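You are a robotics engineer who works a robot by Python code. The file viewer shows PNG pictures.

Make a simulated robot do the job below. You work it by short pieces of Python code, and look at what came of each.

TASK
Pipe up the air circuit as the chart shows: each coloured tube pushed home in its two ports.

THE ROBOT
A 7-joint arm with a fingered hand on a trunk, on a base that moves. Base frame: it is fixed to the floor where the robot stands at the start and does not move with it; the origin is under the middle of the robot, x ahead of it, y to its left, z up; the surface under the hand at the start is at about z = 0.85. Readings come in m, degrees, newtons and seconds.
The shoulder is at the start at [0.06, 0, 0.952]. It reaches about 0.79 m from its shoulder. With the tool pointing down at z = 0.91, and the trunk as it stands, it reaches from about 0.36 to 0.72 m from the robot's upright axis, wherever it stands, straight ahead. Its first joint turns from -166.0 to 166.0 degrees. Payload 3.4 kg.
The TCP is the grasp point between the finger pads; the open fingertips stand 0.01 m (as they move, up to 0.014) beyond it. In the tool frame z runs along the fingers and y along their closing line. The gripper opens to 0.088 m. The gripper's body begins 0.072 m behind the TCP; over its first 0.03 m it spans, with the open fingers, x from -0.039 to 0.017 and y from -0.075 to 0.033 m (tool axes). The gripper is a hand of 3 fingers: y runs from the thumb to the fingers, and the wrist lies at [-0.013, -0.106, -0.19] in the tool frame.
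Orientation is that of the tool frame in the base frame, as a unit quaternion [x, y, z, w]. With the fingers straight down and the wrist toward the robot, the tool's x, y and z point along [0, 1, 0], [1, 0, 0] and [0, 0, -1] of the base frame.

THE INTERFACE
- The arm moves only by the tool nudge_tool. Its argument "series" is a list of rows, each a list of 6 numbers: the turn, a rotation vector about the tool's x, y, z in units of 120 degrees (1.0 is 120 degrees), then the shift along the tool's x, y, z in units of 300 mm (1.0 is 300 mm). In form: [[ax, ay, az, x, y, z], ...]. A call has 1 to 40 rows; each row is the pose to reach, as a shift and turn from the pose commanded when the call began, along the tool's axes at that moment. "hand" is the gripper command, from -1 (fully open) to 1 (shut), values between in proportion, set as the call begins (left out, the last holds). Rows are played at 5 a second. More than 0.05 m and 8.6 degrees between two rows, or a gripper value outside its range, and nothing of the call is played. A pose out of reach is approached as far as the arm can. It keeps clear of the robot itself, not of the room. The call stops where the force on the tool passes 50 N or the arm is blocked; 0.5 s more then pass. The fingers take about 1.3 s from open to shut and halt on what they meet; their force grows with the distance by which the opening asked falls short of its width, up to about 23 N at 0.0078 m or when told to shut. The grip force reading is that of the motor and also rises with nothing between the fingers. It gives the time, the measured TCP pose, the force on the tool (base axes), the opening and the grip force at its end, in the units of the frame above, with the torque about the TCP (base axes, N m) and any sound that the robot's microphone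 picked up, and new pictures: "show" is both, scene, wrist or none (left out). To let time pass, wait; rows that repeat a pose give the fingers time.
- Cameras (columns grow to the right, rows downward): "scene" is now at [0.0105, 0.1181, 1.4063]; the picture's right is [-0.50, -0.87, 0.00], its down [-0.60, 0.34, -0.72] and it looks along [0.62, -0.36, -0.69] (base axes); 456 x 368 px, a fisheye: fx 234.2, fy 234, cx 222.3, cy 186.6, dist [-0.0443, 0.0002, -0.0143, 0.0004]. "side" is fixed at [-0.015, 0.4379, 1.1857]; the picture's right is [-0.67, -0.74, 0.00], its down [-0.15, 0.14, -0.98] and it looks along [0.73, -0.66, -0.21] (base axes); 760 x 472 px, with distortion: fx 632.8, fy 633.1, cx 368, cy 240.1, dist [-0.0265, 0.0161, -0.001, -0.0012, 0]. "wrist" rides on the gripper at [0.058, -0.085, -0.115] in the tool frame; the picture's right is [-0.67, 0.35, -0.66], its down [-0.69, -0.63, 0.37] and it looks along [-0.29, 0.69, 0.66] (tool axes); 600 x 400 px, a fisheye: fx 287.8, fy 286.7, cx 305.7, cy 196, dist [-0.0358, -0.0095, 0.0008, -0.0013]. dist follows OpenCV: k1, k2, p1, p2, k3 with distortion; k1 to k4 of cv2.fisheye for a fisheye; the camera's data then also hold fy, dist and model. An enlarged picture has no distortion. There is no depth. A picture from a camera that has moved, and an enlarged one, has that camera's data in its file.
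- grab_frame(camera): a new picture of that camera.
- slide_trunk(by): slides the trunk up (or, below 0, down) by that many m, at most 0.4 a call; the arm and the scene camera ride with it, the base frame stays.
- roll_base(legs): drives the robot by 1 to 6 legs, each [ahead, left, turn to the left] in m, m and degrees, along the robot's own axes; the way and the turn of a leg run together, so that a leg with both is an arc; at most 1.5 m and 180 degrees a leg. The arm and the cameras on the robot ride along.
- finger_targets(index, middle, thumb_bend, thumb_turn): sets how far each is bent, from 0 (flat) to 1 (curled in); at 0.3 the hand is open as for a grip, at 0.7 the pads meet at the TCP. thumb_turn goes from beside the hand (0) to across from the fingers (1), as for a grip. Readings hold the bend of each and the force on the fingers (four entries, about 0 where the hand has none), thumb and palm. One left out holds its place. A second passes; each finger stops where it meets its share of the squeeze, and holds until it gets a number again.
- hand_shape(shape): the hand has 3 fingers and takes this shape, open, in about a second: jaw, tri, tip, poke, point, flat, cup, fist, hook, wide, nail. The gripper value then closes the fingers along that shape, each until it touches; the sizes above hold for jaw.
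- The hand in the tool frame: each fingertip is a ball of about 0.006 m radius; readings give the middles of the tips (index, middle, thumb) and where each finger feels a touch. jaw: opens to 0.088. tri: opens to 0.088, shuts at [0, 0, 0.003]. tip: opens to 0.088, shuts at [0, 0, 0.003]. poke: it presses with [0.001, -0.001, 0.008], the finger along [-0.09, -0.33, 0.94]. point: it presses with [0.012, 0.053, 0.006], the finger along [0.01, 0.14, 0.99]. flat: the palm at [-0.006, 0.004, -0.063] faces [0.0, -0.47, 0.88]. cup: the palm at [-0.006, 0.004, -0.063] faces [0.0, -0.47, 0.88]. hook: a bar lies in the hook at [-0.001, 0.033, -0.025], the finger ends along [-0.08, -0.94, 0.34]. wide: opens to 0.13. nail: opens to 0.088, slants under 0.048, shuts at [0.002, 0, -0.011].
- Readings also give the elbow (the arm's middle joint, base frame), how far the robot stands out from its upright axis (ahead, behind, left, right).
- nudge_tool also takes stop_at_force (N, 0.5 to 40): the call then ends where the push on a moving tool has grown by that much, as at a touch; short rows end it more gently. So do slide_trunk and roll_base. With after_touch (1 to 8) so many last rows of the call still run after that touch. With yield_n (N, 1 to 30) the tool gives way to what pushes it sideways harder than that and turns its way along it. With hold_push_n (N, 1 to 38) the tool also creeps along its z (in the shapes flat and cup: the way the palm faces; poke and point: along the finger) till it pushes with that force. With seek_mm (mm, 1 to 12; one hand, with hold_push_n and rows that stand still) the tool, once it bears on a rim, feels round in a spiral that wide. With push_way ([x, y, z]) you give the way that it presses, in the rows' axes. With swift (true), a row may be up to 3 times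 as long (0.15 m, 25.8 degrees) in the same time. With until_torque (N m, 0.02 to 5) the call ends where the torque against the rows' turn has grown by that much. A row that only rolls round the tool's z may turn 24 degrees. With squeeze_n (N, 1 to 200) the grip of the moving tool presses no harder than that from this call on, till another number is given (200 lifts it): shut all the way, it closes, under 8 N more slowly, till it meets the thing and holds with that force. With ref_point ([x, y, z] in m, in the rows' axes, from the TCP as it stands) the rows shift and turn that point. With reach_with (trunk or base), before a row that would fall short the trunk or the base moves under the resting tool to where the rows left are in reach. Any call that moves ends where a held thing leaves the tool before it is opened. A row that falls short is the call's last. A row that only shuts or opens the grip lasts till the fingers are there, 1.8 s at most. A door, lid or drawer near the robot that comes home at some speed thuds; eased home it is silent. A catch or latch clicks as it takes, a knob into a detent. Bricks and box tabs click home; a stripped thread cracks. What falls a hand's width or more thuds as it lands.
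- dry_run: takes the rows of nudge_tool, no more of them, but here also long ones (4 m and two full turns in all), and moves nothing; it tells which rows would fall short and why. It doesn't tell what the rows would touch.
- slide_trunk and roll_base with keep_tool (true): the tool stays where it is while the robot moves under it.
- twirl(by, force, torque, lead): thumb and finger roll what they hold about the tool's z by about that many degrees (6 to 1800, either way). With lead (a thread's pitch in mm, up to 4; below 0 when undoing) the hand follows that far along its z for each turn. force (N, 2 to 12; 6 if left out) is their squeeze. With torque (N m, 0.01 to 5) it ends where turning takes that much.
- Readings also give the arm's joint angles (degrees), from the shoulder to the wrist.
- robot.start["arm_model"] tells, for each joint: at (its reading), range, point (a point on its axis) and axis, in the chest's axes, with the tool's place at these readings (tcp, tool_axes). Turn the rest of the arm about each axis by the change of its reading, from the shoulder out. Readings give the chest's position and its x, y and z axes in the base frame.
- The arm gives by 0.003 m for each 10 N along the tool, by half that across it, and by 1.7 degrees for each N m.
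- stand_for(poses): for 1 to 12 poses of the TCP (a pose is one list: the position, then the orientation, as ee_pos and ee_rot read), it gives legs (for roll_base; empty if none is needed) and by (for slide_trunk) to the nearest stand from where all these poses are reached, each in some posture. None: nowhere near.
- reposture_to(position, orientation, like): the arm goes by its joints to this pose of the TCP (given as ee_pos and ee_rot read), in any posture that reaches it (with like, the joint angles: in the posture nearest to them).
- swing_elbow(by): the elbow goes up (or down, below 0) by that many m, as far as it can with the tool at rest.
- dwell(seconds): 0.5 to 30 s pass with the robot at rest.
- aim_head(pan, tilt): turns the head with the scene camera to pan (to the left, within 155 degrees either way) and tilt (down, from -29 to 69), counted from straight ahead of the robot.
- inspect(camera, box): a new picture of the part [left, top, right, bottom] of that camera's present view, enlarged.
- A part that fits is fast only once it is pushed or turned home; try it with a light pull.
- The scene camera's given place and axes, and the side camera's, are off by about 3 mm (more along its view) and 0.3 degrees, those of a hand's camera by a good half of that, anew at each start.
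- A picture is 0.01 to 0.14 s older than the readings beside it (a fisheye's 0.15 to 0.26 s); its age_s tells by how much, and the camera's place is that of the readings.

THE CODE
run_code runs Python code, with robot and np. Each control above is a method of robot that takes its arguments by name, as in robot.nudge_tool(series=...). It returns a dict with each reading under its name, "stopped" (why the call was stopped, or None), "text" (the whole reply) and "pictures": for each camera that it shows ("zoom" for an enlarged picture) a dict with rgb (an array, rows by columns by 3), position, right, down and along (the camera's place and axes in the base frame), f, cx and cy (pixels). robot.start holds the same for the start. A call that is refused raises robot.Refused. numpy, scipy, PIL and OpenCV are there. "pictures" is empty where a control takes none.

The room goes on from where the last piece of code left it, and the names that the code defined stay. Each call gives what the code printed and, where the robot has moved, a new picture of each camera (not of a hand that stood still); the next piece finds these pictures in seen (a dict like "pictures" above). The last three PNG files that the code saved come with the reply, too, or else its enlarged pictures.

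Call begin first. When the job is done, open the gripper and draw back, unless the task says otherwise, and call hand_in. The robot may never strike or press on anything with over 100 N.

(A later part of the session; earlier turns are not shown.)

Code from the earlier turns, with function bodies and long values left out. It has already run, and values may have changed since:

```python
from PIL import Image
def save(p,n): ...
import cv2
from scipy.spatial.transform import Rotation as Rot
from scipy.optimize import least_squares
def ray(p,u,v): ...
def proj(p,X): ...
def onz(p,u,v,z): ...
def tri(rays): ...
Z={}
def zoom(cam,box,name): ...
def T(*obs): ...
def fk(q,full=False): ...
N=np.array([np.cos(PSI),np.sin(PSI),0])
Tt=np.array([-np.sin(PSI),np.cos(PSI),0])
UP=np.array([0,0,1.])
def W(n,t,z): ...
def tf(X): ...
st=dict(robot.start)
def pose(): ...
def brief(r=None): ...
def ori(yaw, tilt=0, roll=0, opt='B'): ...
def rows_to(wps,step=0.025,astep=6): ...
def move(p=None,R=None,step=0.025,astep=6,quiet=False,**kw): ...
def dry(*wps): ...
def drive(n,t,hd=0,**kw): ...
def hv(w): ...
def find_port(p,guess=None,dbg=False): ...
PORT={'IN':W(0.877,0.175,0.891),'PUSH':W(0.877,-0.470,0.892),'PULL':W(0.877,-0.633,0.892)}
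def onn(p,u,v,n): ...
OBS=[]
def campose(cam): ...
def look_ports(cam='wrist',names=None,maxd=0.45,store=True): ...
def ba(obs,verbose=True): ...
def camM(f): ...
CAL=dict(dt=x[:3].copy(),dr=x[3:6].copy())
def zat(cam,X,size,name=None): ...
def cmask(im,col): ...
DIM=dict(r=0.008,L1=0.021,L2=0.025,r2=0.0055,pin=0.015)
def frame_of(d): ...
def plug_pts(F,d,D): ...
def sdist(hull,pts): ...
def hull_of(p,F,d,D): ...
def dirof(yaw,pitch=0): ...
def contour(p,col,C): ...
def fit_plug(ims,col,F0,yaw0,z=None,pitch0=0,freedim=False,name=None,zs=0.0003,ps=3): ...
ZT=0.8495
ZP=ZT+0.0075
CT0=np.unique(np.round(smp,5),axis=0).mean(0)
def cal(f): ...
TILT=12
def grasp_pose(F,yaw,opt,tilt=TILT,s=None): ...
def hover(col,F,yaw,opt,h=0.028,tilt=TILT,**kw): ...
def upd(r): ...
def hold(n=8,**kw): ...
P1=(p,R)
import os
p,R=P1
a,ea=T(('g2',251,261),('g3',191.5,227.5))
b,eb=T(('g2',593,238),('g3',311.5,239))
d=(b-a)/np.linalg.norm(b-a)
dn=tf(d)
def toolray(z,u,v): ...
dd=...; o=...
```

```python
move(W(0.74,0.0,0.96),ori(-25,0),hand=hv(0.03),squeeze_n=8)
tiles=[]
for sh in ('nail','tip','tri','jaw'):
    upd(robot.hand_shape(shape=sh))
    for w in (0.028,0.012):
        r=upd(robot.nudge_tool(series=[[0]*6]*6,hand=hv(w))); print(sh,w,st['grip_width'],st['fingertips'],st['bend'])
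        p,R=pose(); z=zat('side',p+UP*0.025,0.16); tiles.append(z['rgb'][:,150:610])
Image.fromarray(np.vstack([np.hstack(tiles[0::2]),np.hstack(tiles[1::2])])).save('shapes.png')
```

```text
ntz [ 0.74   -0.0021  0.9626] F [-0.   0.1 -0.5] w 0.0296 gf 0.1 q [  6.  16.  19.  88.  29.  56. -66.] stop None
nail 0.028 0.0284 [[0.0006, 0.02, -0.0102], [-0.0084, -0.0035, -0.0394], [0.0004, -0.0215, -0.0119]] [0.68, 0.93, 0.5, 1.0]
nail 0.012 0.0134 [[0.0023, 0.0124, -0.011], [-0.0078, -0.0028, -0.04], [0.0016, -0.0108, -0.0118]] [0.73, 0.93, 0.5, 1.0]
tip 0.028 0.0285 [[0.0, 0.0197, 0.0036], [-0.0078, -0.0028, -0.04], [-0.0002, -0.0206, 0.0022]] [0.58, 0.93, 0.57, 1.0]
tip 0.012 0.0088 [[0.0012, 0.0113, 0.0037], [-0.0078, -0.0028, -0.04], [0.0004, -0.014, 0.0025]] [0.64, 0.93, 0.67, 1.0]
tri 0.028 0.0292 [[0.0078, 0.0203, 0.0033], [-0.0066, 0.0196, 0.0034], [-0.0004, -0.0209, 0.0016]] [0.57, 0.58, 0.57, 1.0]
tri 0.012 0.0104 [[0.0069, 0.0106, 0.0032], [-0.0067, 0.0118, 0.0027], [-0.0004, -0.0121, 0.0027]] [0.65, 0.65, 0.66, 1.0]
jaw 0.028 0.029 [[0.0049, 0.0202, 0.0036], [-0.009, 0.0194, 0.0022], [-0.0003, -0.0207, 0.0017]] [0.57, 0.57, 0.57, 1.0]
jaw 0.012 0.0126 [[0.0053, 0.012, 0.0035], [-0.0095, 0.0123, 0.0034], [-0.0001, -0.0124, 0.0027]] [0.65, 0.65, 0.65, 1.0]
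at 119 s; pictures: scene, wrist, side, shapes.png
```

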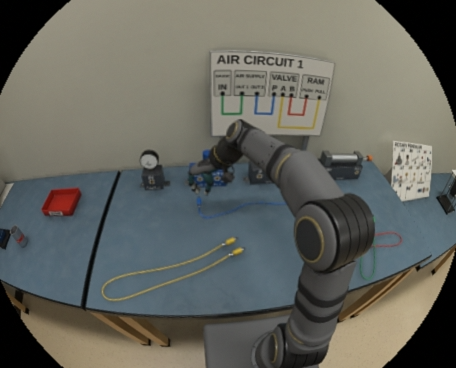

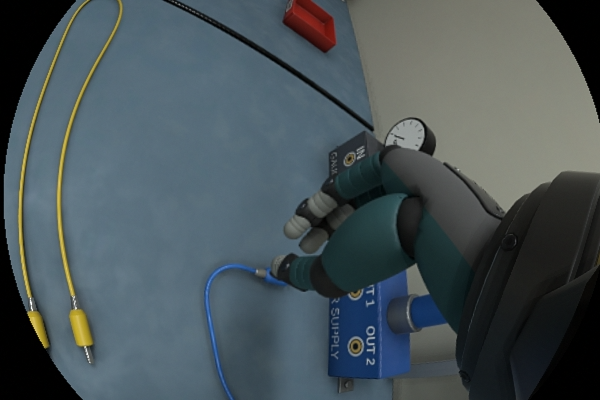

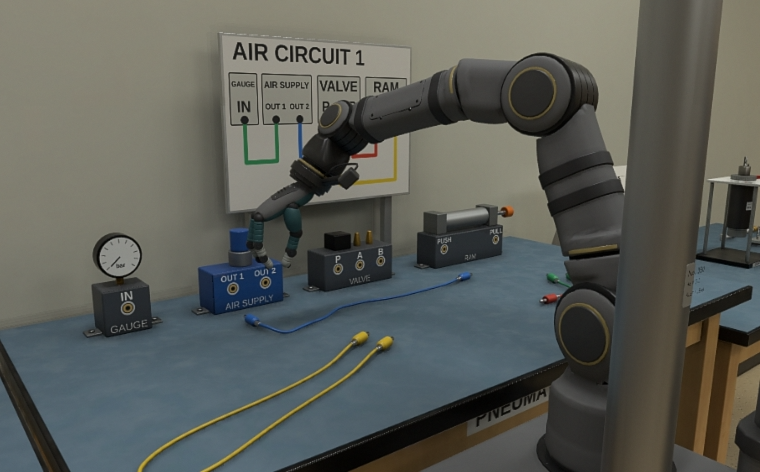

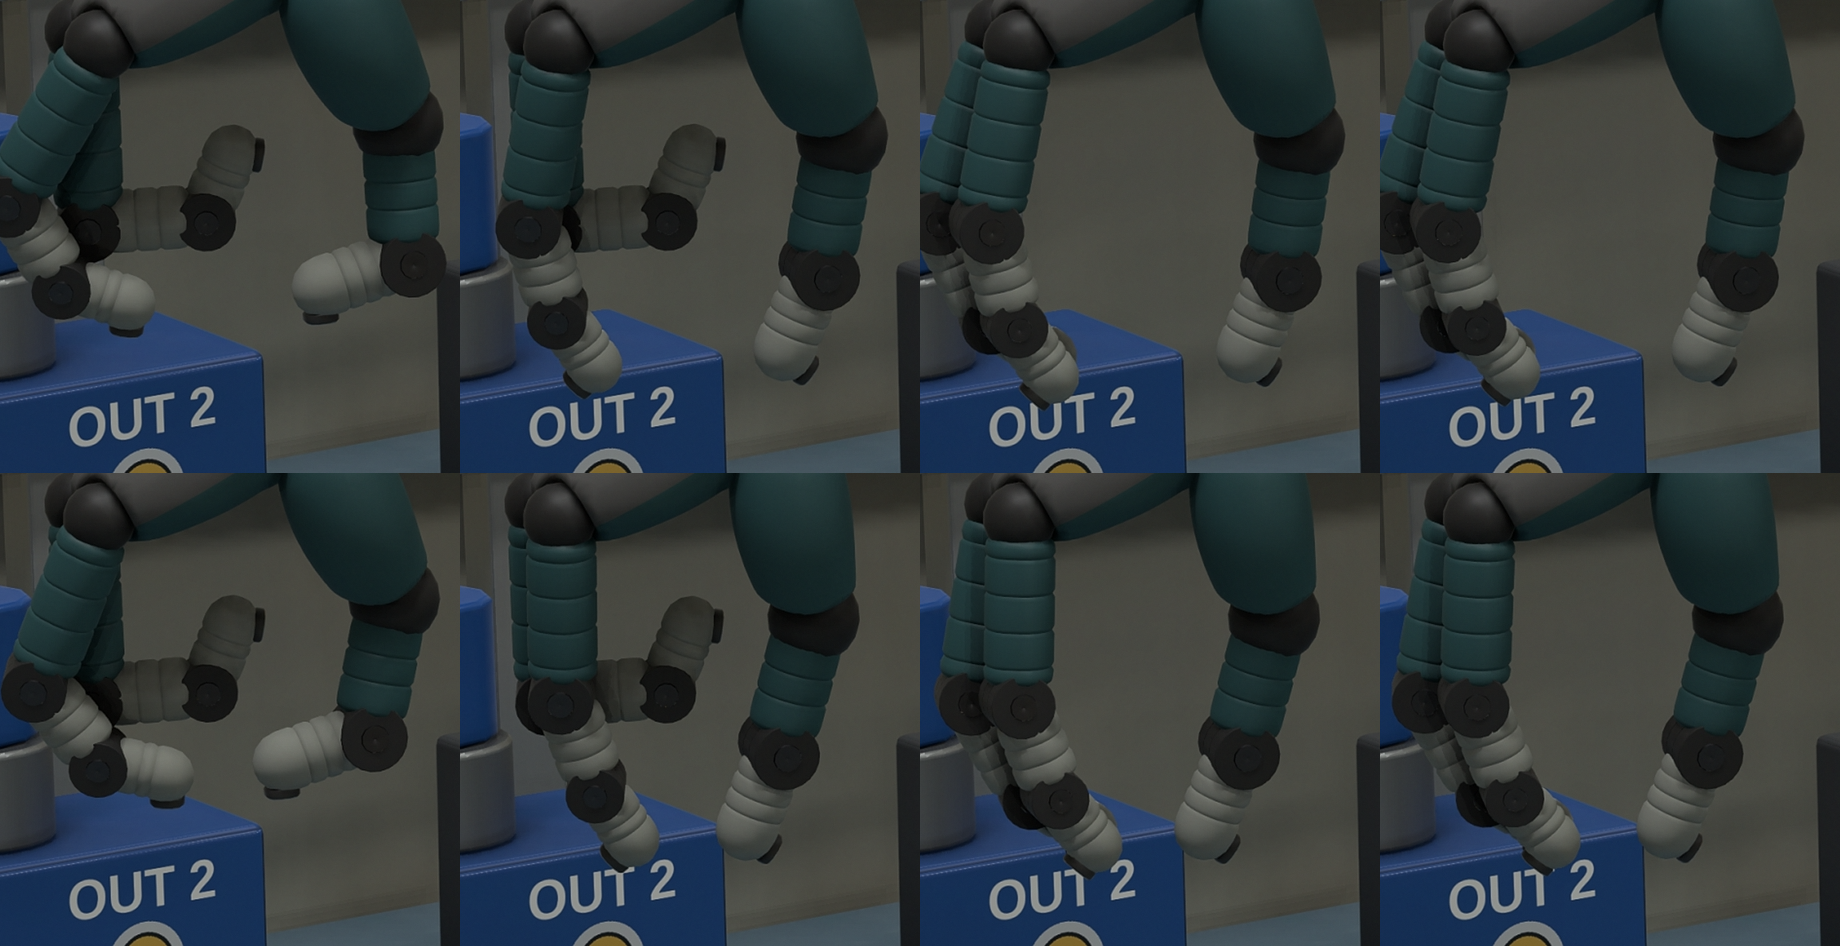

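```python
def ba2(verbose=True):
    obs=[o for o in OBS if o['cam']=='wrist']; so=[o for o in OBS if o['cam']=='side']
    ks=list(PORT); ps=sorted({tuple(o['p']) for o in obs})
    def port(x,k): t=x[9+ks.index(k)]; return W(x[6]+x[7]*t,t,x[8])
    def res(x,raw=False):
        out=[]; off=x[23:].reshape(-1,3)
        for o in obs:
            X=port(x,o['k']); oo=(o['o']+o['p']+o['R']@CT0)/2+o['R']@x[:3]+off[ps.index(tuple(o['p']))]; d=o['R']@Rot.from_rotvec(x[3:6]).apply(o['R'].T@o['d'])
            v=X-oo; out.append((v-d*(v@d))/0.0002)
        for o in so:
            X=port(x,o['k']); d=Rot.from_rotvec(x[20:23]).apply(o['d']); v=X-o['o']-x[17:20]; out.append((v-d*(v@d))/0.0002)
        if raw: return out
        return np.concatenate(out+[x[:3]/0.002,x[3:6]/np.radians(0.2),x[17:20]/0.004,x[20:23]/np.radians(0.3),off.ravel()/0.0006])
    x0=np.r_[np.zeros(6),0.878,0,0.888,[tf(PORT[k])[1] for k in ks],np.zeros(6),np.zeros(3*len(ps))]
    s=least_squares(res,x0,x_scale=0.001); x=s.x
    print('dt',x[:3],'dr',np.degrees(x[3:6]),'line',x[6:9],'side',x[17:20],np.degrees(x[20:23]),'cost',s.cost,len(obs))
    for k in ks: print(k,tf(port(x,k)))
    if verbose: print(np.round(tf(x[23:].reshape(-1,3))*1000,1))
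    return x,{k:port(x,k) for k in ks}
x,PP=ba2()
upd(robot.aim_head(pan=10,tilt=55))
zoom('side',[440,370,560,445],'ap1'); zat('scene',W(0.46,-0.1,0.78),0.3,'ap2'); zat('scene',W(0.95,-0.05,1.0),0.4,'ch')
zoom('side',[200,170,320,245],'ch2')
a=np.hstack([cv2.resize(Z['ap1']['rgb'],(760,473)),cv2.resize(Z['ch2']['rgb'],(760,473))]); Image.fromarray(a).save('ap1.png'); os.remove('ch2.png')
```

```text
dt [ 0.001  -0.0045 -0.0008] dr [-0.5431 -0.0277 -0.4655] line [ 0.878  -0.0024  0.8893] side [-0.002  -0.0012 -0.0007] [ 0.111   0.1094 -0.0109] cost 51.126530239687526 24
IN [0.8776 0.1767 0.8893]
PUSH [ 0.8792 -0.4744  0.8893]
PULL [ 0.8796 -0.6336  0.8893]
OUT1 [0.878  0.0064 0.8893]
OUT2 [ 0.8782 -0.0538  0.8893]
P [ 0.8785 -0.2038  0.8893]
A [ 0.8786 -0.2538  0.8893]
B [ 0.8788 -0.3039  0.8893]
[[-0.   0.6  0.1]
 [-0.9  0.2 -1.1]
 [ 0.7  0.6 -0.8]
 [ 0.  -0.1 -0. ]
 [-0.9 -1.   0.4]
 [-0.   0.4 -0.3]
 [ 0.5 -1.   0.4]
 [ 0.3 -0.   1. ]
 [ 0.3 -0.1  0.2]
 [ 0.6  0.2  0.5]
 [ 0.  -0.3 -0.1]
 [-0.5  0.5 -0.3]]
at 120 s; pictures: scene, wrist, side, ap2.png, ch.png, ap1.png
```

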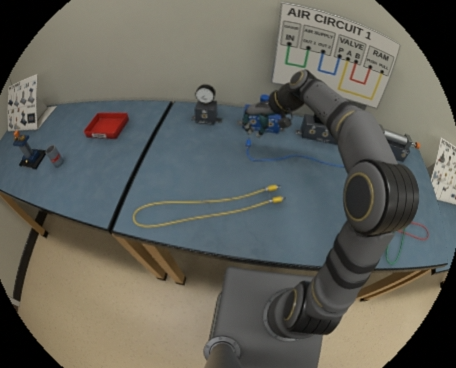

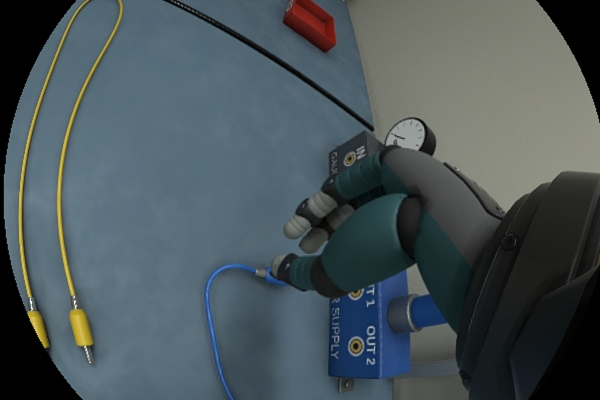

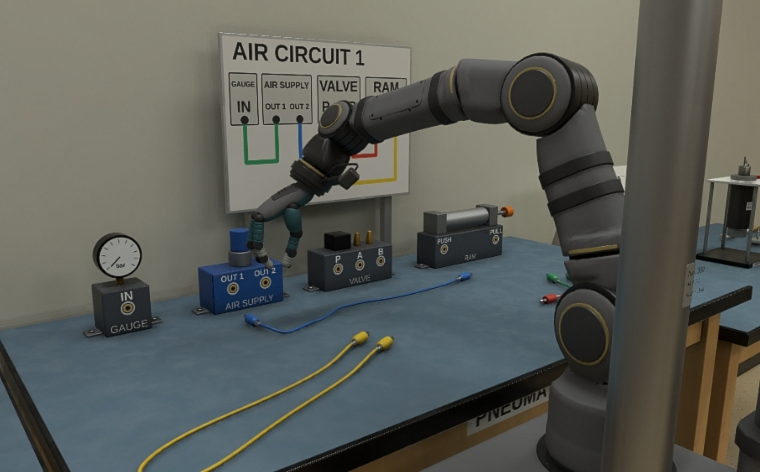

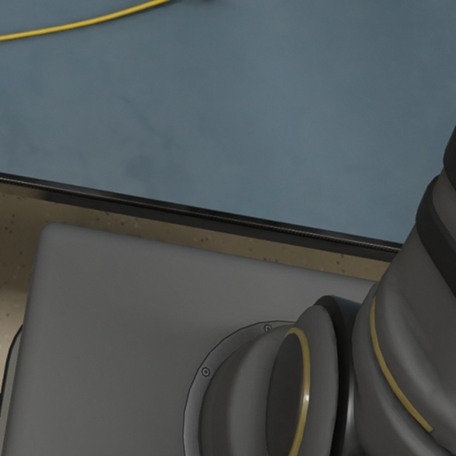

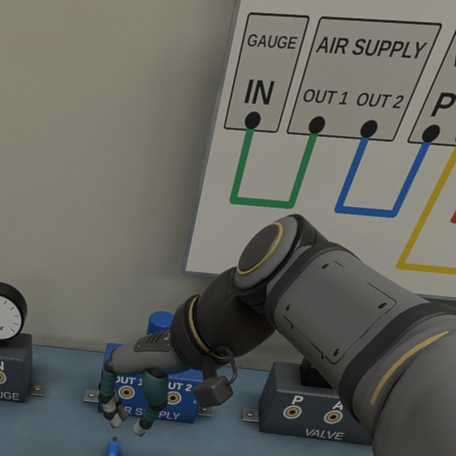

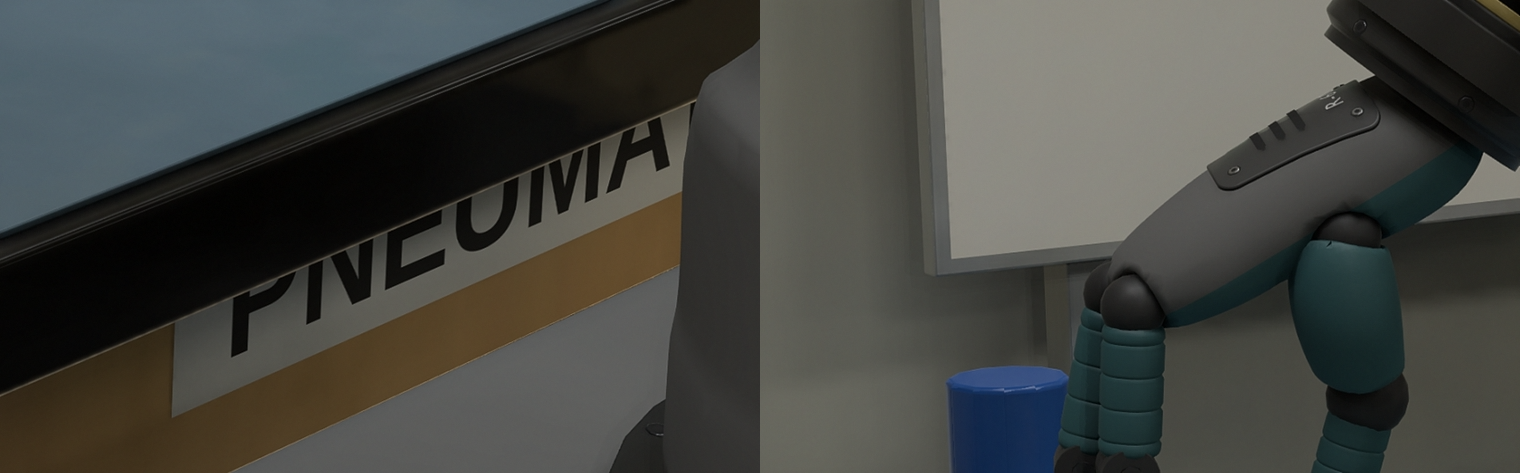

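```python
def nz(r): o,d=r; return np.array([o@N,0,o[2]]),np.array([d@N,0,d[2]])/np.hypot(d@N,d[2])
print('apron',tri([nz(ray(Z['h'],640/3,366/3)),nz(ray(Z['ap1'],450,372))]))
X,e=T(('ch',183,272),('ch2',175,275)); print('chart',tf(X),e)
print(Z['ch2']['rgb'].shape,Z['ap1']['rgb'].shape)
PORT.update(PP); CAL['dt']=x[:3].copy(); CAL['dr']=x[3:6].copy(); SC=dict(dt=x[17:20].copy(),dr=x[20:23].copy())
upd(robot.aim_head(pan=-5,tilt=42))
move(W(0.76,-0.01,0.93),ori(-10,6),hand=hv(0.030))
p,R=pose(); z=zat('wrist',p+R@np.array([0,0.005,0.003]),0.055,'ft'); im=z['rgb'].copy()
for f in st['fingertips']:
    X=p+R@np.array(f); 
    v=X-z['position']; v/=np.linalg.norm(v); a,b=frame_of(v); th=np.linspace(0,6.28,40)
    u=proj(z,X+0.0062*(np.outer(np.cos(th),a)+np.outer(np.sin(th),b))); cv2.polylines(im,[np.round(u).astype(np.int32)],True,(0,255,255),1)
Image.fromarray(im).save('ft.png'); print(st['fingertips'])
```

```text
apron (array([0.4156, 0.    , 0.7909]), [np.float64(0.0), np.float64(0.0)])
chart [ 0.992  -0.0423  0.9955] [np.float64(2.97), np.float64(2.97)]
(473, 760, 3) (473, 760, 3)
ntz [ 0.7602 -0.0071  0.9282] F [-0.6  0.  -0.4] w 0.03 gf 0.1 q [  9.  24.  21.  84.  29.  58. -85.] stop None
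[[0.0052, 0.0208, 0.0028], [-0.009, 0.0208, 0.0033], [0.0001, -0.0215, 0.002]]
at 122 s; pictures: scene, wrist, side, ft.png
```

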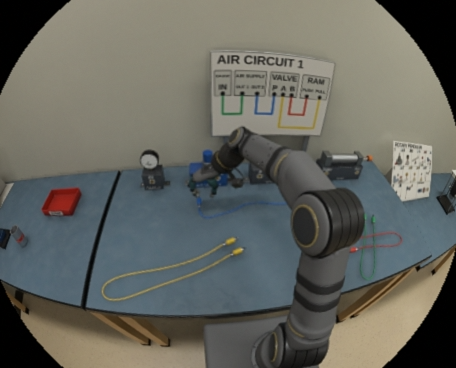

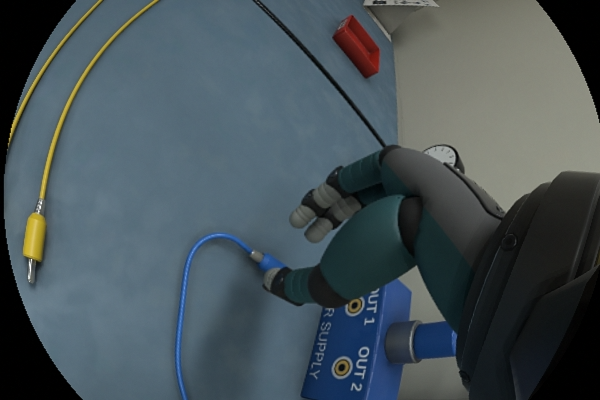

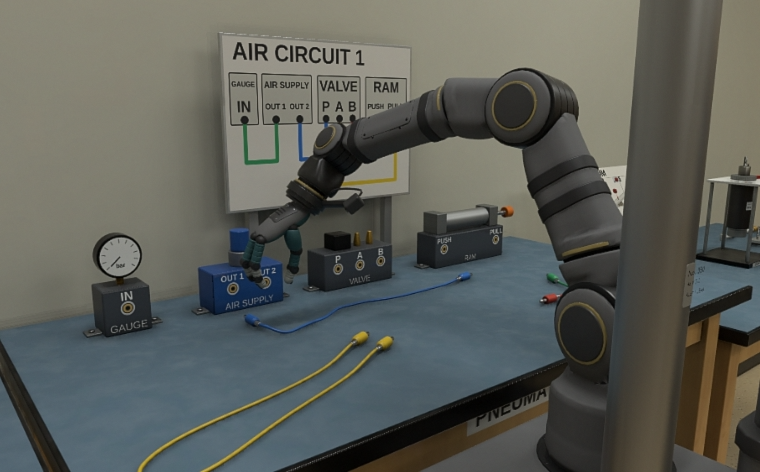

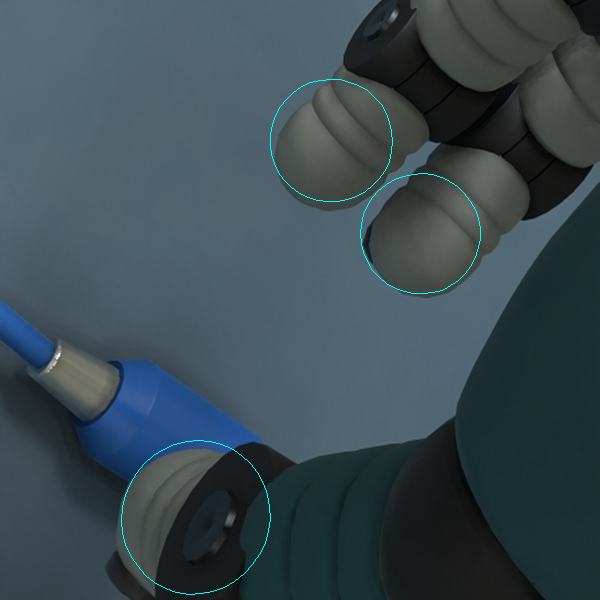

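```python
im=Image.fromarray(Z['h']['rgb']).crop((120,95,240,165)).resize((1200,700),Image.BICUBIC); im=np.array(im)
o,d=ray(Z['ap1'],450,372)
for n,c in [(0.42,(255,0,0)),(0.44,(0,255,0)),(0.46,(0,255,255)),(0.48,(255,0,255))]:
    X=o+d*(n-o@N)/(d@N); print(tf(X))
    for t in np.arange(-0.05,0.25,0.02):
        u=(proj(Z['h'],W(n,t,X[2]-0.003))-[120,95]+0.5)*10; cv2.circle(im,(int(u[0]),int(u[1])),2,c,-1)
for t in np.arange(-0.05,0.3,0.02):
    u=(proj(Z['h'],W(0.415,t,ZT))-[120,95]+0.5)*10; cv2.circle(im,(int(u[0]),int(u[1])),2,(255,255,255),-1)
Image.fromarray(im).save('ap.png')
```

```text
[ 0.42   -0.1502  0.7872]
[ 0.44   -0.1749  0.7703]
[ 0.46   -0.1997  0.7535]
[ 0.48   -0.2245  0.7366]
at 122 s; pictures: ap.png
```

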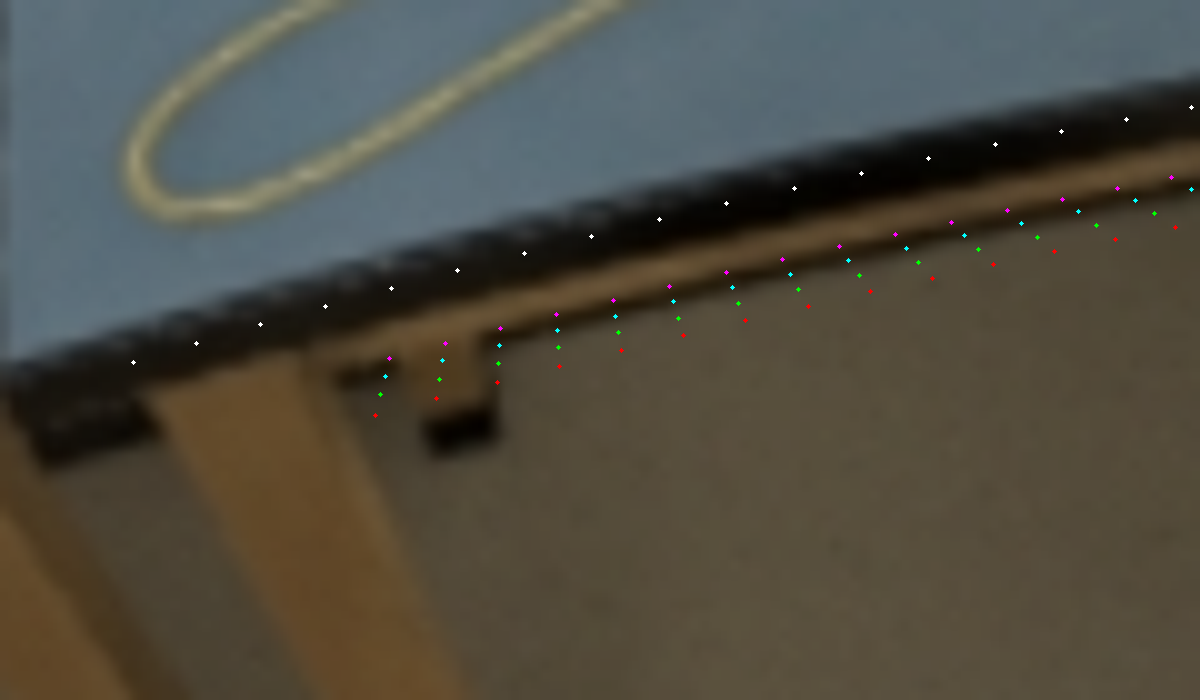

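```python
drive(0.262,-0.16); brief()
TILT=6
def gori(yaw,opt,tilt=None,pitch=0):
    return ori(yaw,(TILT if tilt is None else tilt)+pitch,roll=3 if opt=='B' else -3,opt=opt)
def grasp_pose(F,yaw,opt,tilt=None,s=None):
    if s is None: s=0.0145 if opt=='B' else 0.0108
    R=gori(yaw,opt,tilt); p=F-dirof(yaw)*s-R@np.array([0,-0.0006,0.003])
    p[2]=ZT+0.0115
    return p,R
def hover(col,F,yaw,opt,h=0.03,**kw):
    p,R=grasp_pose(F,yaw,opt); move(p+UP*h-dirof(yaw)*(0.006 if opt=='B' else 0)*-1,R,**kw)
    z=zat('wrist',F-dirof(yaw)*0.01,0.07,'hv')
    F,yaw,_=fit_plug([z],col,F,yaw,z=ZP,name='hv',ps=0.5)
    return F,yaw
def side_cal(f):
    g=dict(f); M=Rot.from_rotvec(SC['dr']).as_matrix(); g['position']=np.array(f['position'])+SC['dt']
    for a in('right','down','along'): g[a]=M@np.array(f[a])
    return g
F=onz(side_cal(campose('side')),249,317,ZP); print(tf(F))
F,yaw=hover('blue',F,0,'B')
```

```text
base [ 0.2603 -0.1599] -4.7 None
ntz [0.782  0.0033 0.9304] F [ 0.2 -0.3  0.5] w 0.03 gf 0.1 q [  9.  24.  21.  84.  29.  58. -85.] stop None
[0.8181 0.0087 0.857 ]
ntz [0.8098 0.0083 0.8885] F [ 0.  -0.2 -0.7] w 0.03 gf 0.0 q [  9.  38.  23.  74.  28.  62. -95.] stop None
F [0.8123 0.0105 0.8573] yaw 0.8 pitch -0.1 cost 4.9
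at 124 s; pictures: scene, wrist, side, hv.png
```

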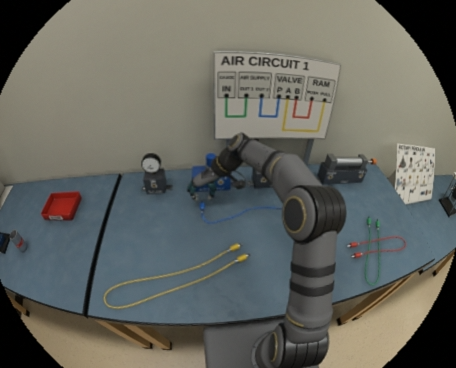

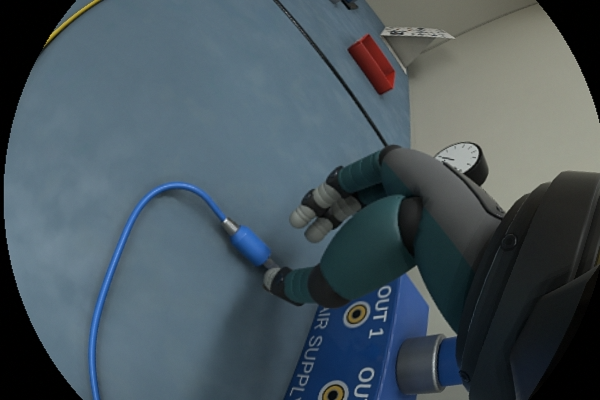

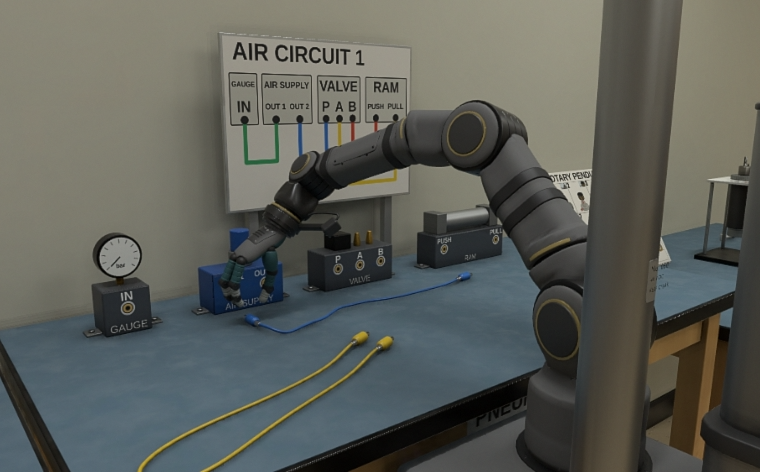

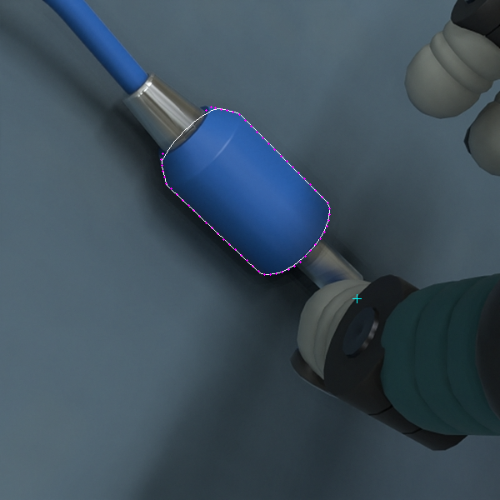

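```python
def descend(F,yaw,opt,**kw):
    p,R=grasp_pose(F,yaw,opt,**kw)
    move(p+UP*0.012,R,step=0.008,quiet=True)
    move(p-UP*0.005,R,step=0.0015,stop_at_force=2.5); print(' tips',st['fingertips'],'touch',st['touch'],'ff',st['finger forces'])
def tipsz():
    p,R=pose(); print(' tip heights mm',[round(1000*((p+R@np.array(f))[2]-ZT),1) for f in st['fingertips']])
descend(F,yaw,'B'); tipsz()
z=zat('wrist',F-dirof(yaw)*0.01,0.07,'g0')
p,R=pose(); F1,y1,_=fit_plug([z],'blue',F,yaw,z=ZP,ps=0.3,name='g0'); print(R.T@(F1-p))
r=hold(8,hand=1,squeeze_n=8,hold_push_n=3); tipsz()
z=zat('wrist',F-dirof(yaw)*0.01,0.07,'g1'); zat('side',F,0.10,'g2');
```

```text
ntz [0.7992 0.0107 0.8613] F [ 0.3 -0.4  2.5] w 0.0301 gf 0.1 q [ 10.  37.  24.  80.  29.  58. -98.] stop stopped in row 12: the force on the tool changed by as much as was asked; the commanded pose now lies on the row's line, as far along as the tool got
 tips [[0.0052, 0.0208, 0.0028], [-0.009, 0.0208, 0.0033], [0.0002, -0.021, 0.002]] touch [None, None, [0.0034, -0.0236, 0.0095]] ff [0.0, 0.1, 0.1, 0.0, 1.5, 0.0]
 tip heights mm [np.float64(9.5), np.float64(10.5), np.float64(8.8)]
F [0.8126 0.0121 0.8575] yaw 0.6 pitch -0.0 cost 13.2 
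[-0.0129  0.0011  0.0052]
ntz [0.799  0.0107 0.861 ] F [-0.  -0.7  2.7] w 0.0107 gf 8.6 q [ 10.  37.  24.  80.  29.  57. -99.] stop None
 tips [[0.0055, 0.0114, 0.0027], [-0.0096, 0.0096, 0.0029], [-0.0006, -0.0117, 0.002]] touch [[0.0052, 0.0074, 0.0023], [-0.0085, 0.0059, 0.004], [0.0002, -0.0099, 0.0035]] ff [4.0, 3.4, 0.1, 0.0, 9.5, 0.1]
 tip heights mm [np.float64(8.8), np.float64(10.1), np.float64(9.0)]
at 132 s; pictures: scene, wrist, side, g0.png, g1.png, g2.png
```

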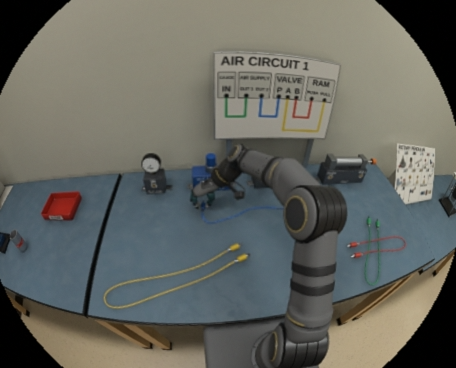

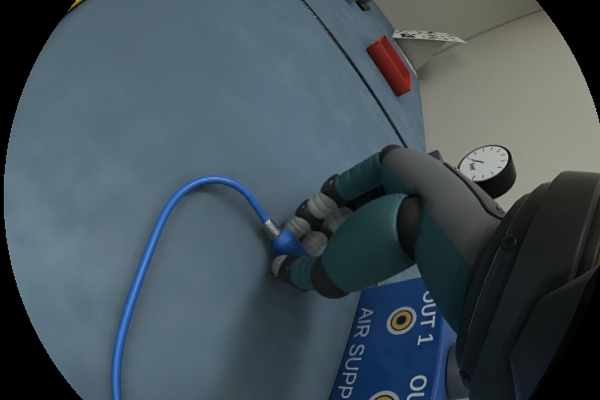

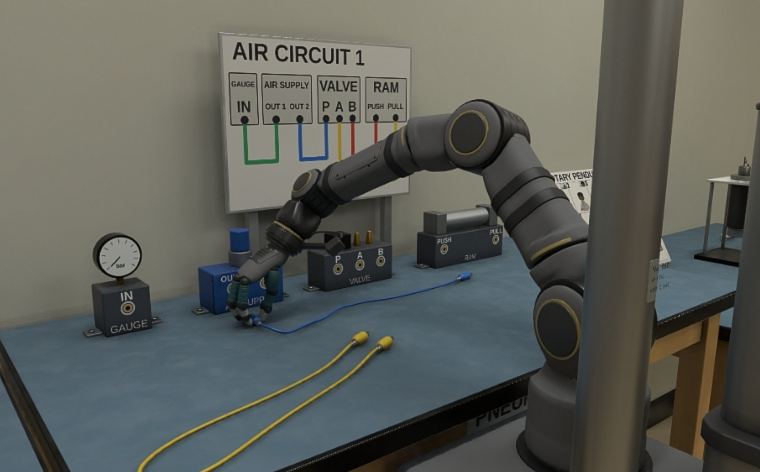

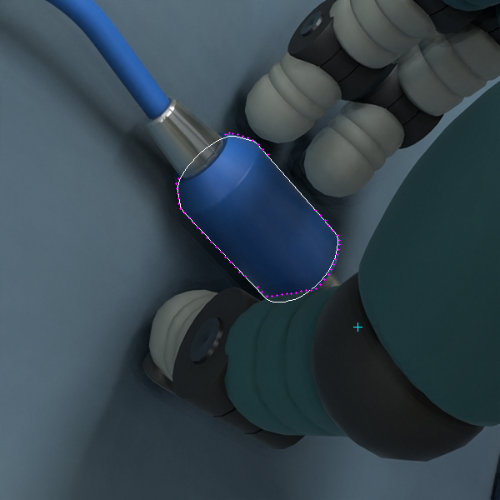

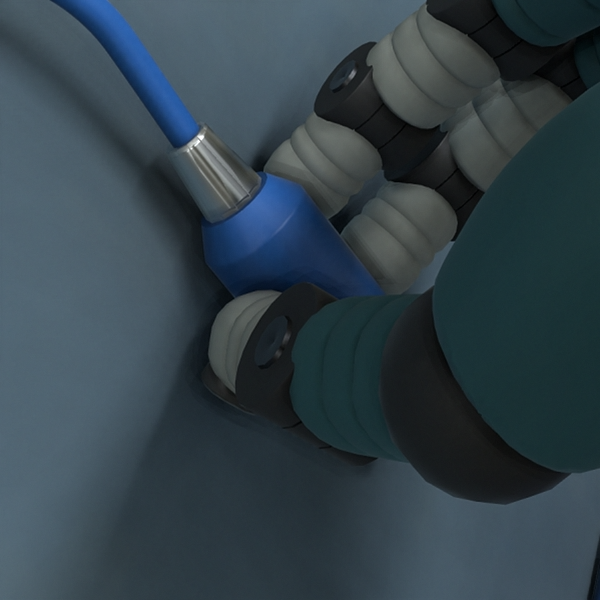

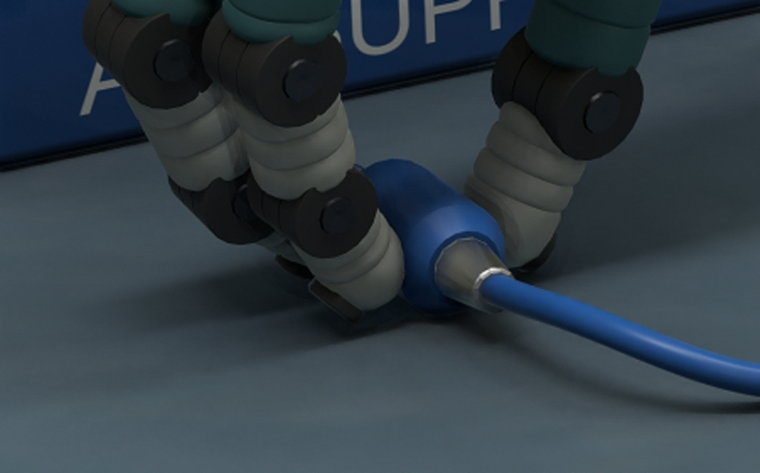

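```python
p,R=pose()
G=dict(F=np.array([-0.0129,-0.0012,0.0050]),d=R.T@dirof(0.6-2),R0=R)
def tip_now():
    p,R=pose(); return p+R@(G['F']+G['d']*DIM['pin']),R@G['d']
def pose_for(tip,Rn):
    # least turn from Rn that lays the plug along the port axis
    d=Rn@G['d']; ax=np.cross(d,N); Rr=Rot.from_rotvec(ax/np.linalg.norm(ax)*np.arccos(np.clip(d@N,-1,1))).as_matrix()@Rn
    return tip-Rr@(G['F']+G['d']*DIM['pin']),Rr
def grip(): print(' w',st['grip_width'],'tips',st['fingertips'],'touch',st['touch'],'ff',st['finger forces'])
move(p+UP*0.03,None,step=0.008); grip()
p,R=pose_for(PORT['OUT2']-N*0.008,gori(0,'B')); print(tf(p)); print(dry((p+N*0.025,R)))
move(p,R,step=0.012); grip()
p,R=pose(); zat('wrist',p,0.06,'g1'); zat('side',p+N*0.01,0.10,'g2'); zat('scene',p+N*0.015,0.08,'g3');
```

```text
ntz [0.799  0.011  0.8897] F [ 0.8 -0.   0. ] w 0.0106 gf 8.0 q [ 10.  36.  24.  77.  29.  62. -96.] stop None
 w 0.0106 tips [[0.0055, 0.0114, 0.0027], [-0.0096, 0.0096, 0.0029], [-0.0006, -0.0117, 0.002]] touch [[0.0055, 0.0065, 0.003], [-0.0089, 0.0064, 0.0033], [-0.0008, -0.008, 0.0028]] ff [4.0, 3.3, 0.0, 0.0, 7.4, 0.0]
[ 0.8418 -0.0533  0.893 ]
every row is in reach
fingertips at the last pose, as now bent (base frame): [[0.855, -0.116, 0.891], [0.869, -0.118, 0.892], [0.858, -0.139, 0.891]]
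ntz [ 0.8414 -0.0528  0.8932] F [-0.6  0.   0.2] w 0.0111 gf 7.9 q [ 13.  45.  22.  60.  26.  73. -99.] stop None
 w 0.0111 tips [[0.0055, 0.0114, 0.0027], [-0.0096, 0.0096, 0.0029], [-0.0013, -0.0136, 0.0014]] touch [[0.0053, 0.0073, 0.0026], [-0.0083, 0.0059, 0.0042], [-0.001, -0.0084, 0.0034]] ff [4.0, 3.2, 0.0, 0.0, 7.2, 0.1]
at 137 s; pictures: scene, wrist, side, g1.png, g2.png, g3.png
```

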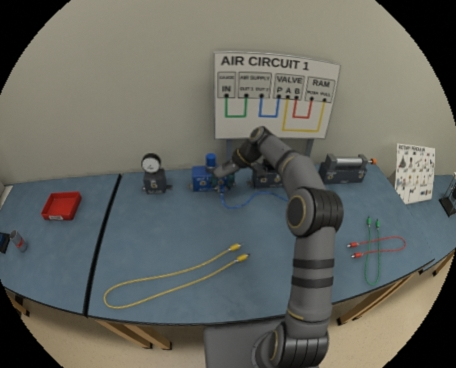

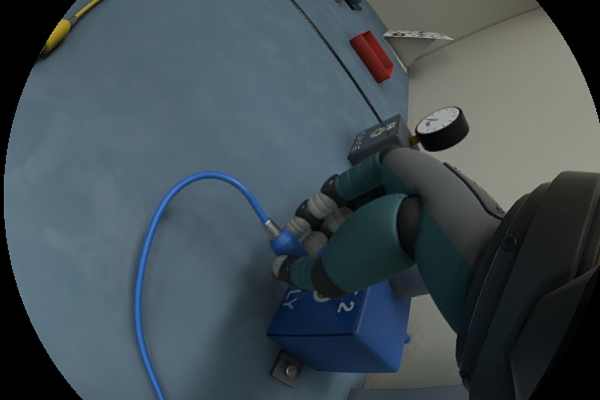

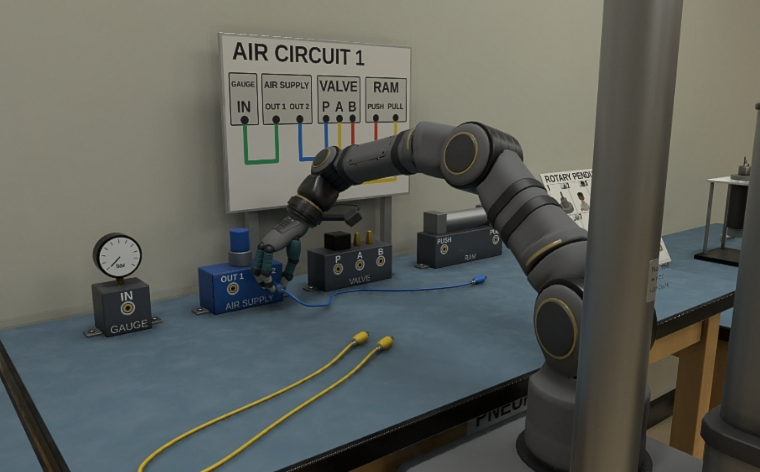

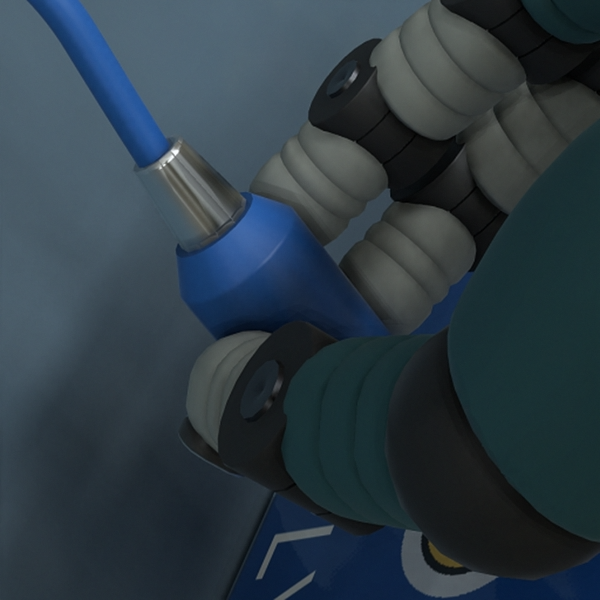

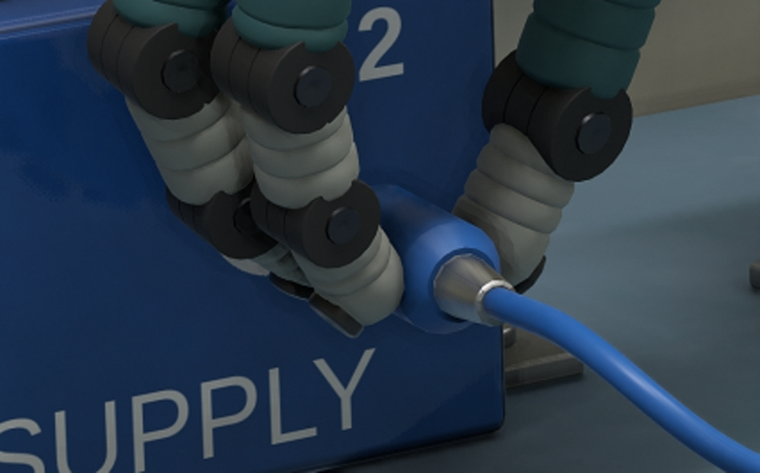

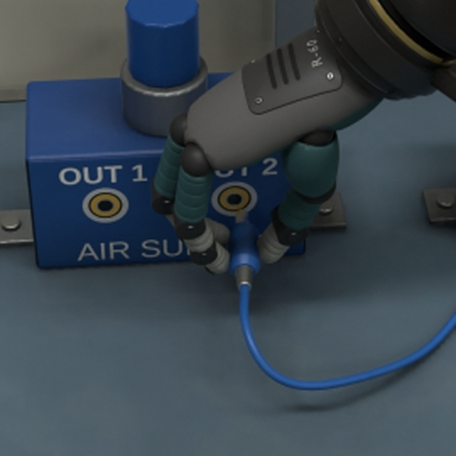

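```python
def draw_plug(z,F,d,off=(0,0),k=1,crop=None):
    im=cv2.resize(z['rgb'],None,fx=k,fy=k,interpolation=cv2.INTER_CUBIC)
    def px(X): return ((proj(z,X)+off+0.5)*k-0.5)
    a,b=frame_of(d); th=np.linspace(0,2*np.pi,40)
    for s,r in [(-DIM['pin']+0.001,0.0025),(0,DIM['r']),(DIM['L1']-0.0015,DIM['r']),(0.0238,0.0042),(0.0325,0.0029)]:
        u=px(F-d*s+r*(np.outer(np.cos(th),a)+np.outer(np.sin(th),b))); cv2.polylines(im,[np.round(u*16).astype(np.int32)],True,(0,255,255),1,cv2.LINE_AA,4)
    return im
p,R=pose(); Fw=p+R@G['F']; dw=R@G['d']
z=Z['g3']; e=find_port(z,(235,199)); print(e, proj(z,PORT['OUT2']))
off=np.array([235,199])-proj(z,PORT['OUT2'])
Image.fromarray(draw_plug(z,Fw,dw,off,4)[640:1240,660:1260]).save('o3.png')
Image.fromarray(draw_plug(Z['g1'],Fw,dw)).save('o1.png')
Image.fromarray(draw_plug(side_cal(Z['g2']),Fw,dw)).save('o2.png')
```

```text
((233.7458953857422, 198.17962646484375), (20.047588348388672, 27.399934768676758), 82.39102935791016) [230.8858 206.5317]
at 137 s; pictures: o3.png, o1.png, o2.png
```

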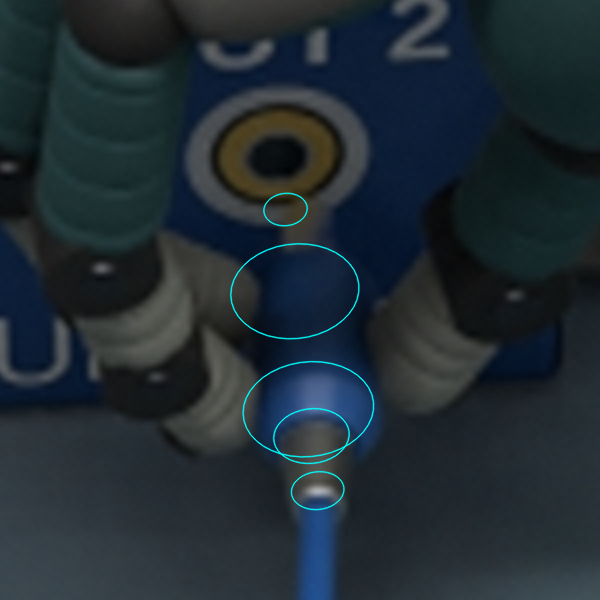

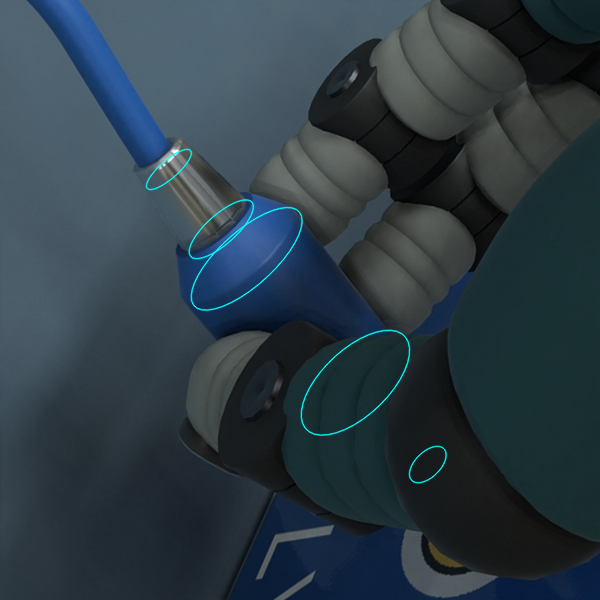

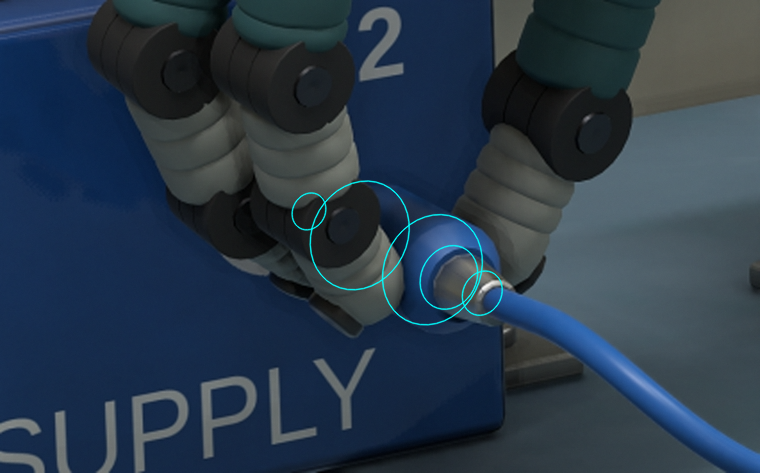

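```python
def adjust(dt=0,dz=0,dn=0,dyaw=0,dpitch=0):
    # the real pin tip is (dn,dt,dz) mm from the modelled one; its axis differs by dyaw,dpitch
    p,R=pose(); tip,d=tip_now(); tip=tip+W(dn,dt,dz)/1000
    d=Rot.from_rotvec(UP*np.radians(dyaw)-Tt*np.radians(dpitch)).apply(d)
    G['d']=R.T@d; G['F']=R.T@(tip-d*DIM['pin']-p)
def rel(k): tip,d=tip_now(); print(' tip-port mm',np.round(tf(tip-PORT[k])*1000,1),'axis',tf(d))
adjust(dt=-2.8,dz=-0.6,dn=-0.8,dyaw=-2.5)
p,R=pose_for(PORT['OUT2']-N*0.003,pose()[1]); move(p,R,step=0.003); rel('OUT2')
p,R=pose(); z=zat('scene',p+N*0.015,0.08); e=find_port(z,proj(z,PORT['OUT2']))
def scene_look(k,name='o3'):
    p,R=pose(); z=zat('scene',PORT[k]-N*0.015,0.08); Z['sl']=z
    u=proj(z,PORT[k])+SOFF
    a=draw_plug(z,p+R@G['F'],R@G['d'],SOFF,4); b=cv2.resize(z['rgb'],None,fx=4,fy=4,interpolation=cv2.INTER_CUBIC)
    x0,y0=int(u[0]*4-220),int(u[1]*4-150); x0=max(x0,0); y0=max(y0,0)
    b=np.clip(b.astype(float)*1.5,0,255).astype(np.uint8)
    cv2.drawMarker(a,(int(u[0]*4+1.5),int(u[1]*4+1.5)),(255,0,0),cv2.MARKER_CROSS,14)
    Image.fromarray(np.hstack([b[y0:y0+560,x0:x0+440],a[y0:y0+560,x0:x0+440]])).save(name+'.png')
SOFF=np.array([233.75,198.18])-proj(Z['g3'],PORT['OUT2'])
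scene_look('OUT2')
```

```text
ntz [ 0.846  -0.0514  0.895 ] F [ 0.1 -0.1 -0.1] w 0.0104 gf 8.0 q [ 11.  49.  22.  53.  24.  77. -99.] stop None
 tip-port mm [-4.5  0.4  1.4] axis [ 1.      0.0042 -0.0003]
at 138 s; pictures: scene, wrist, side, o3.png
```

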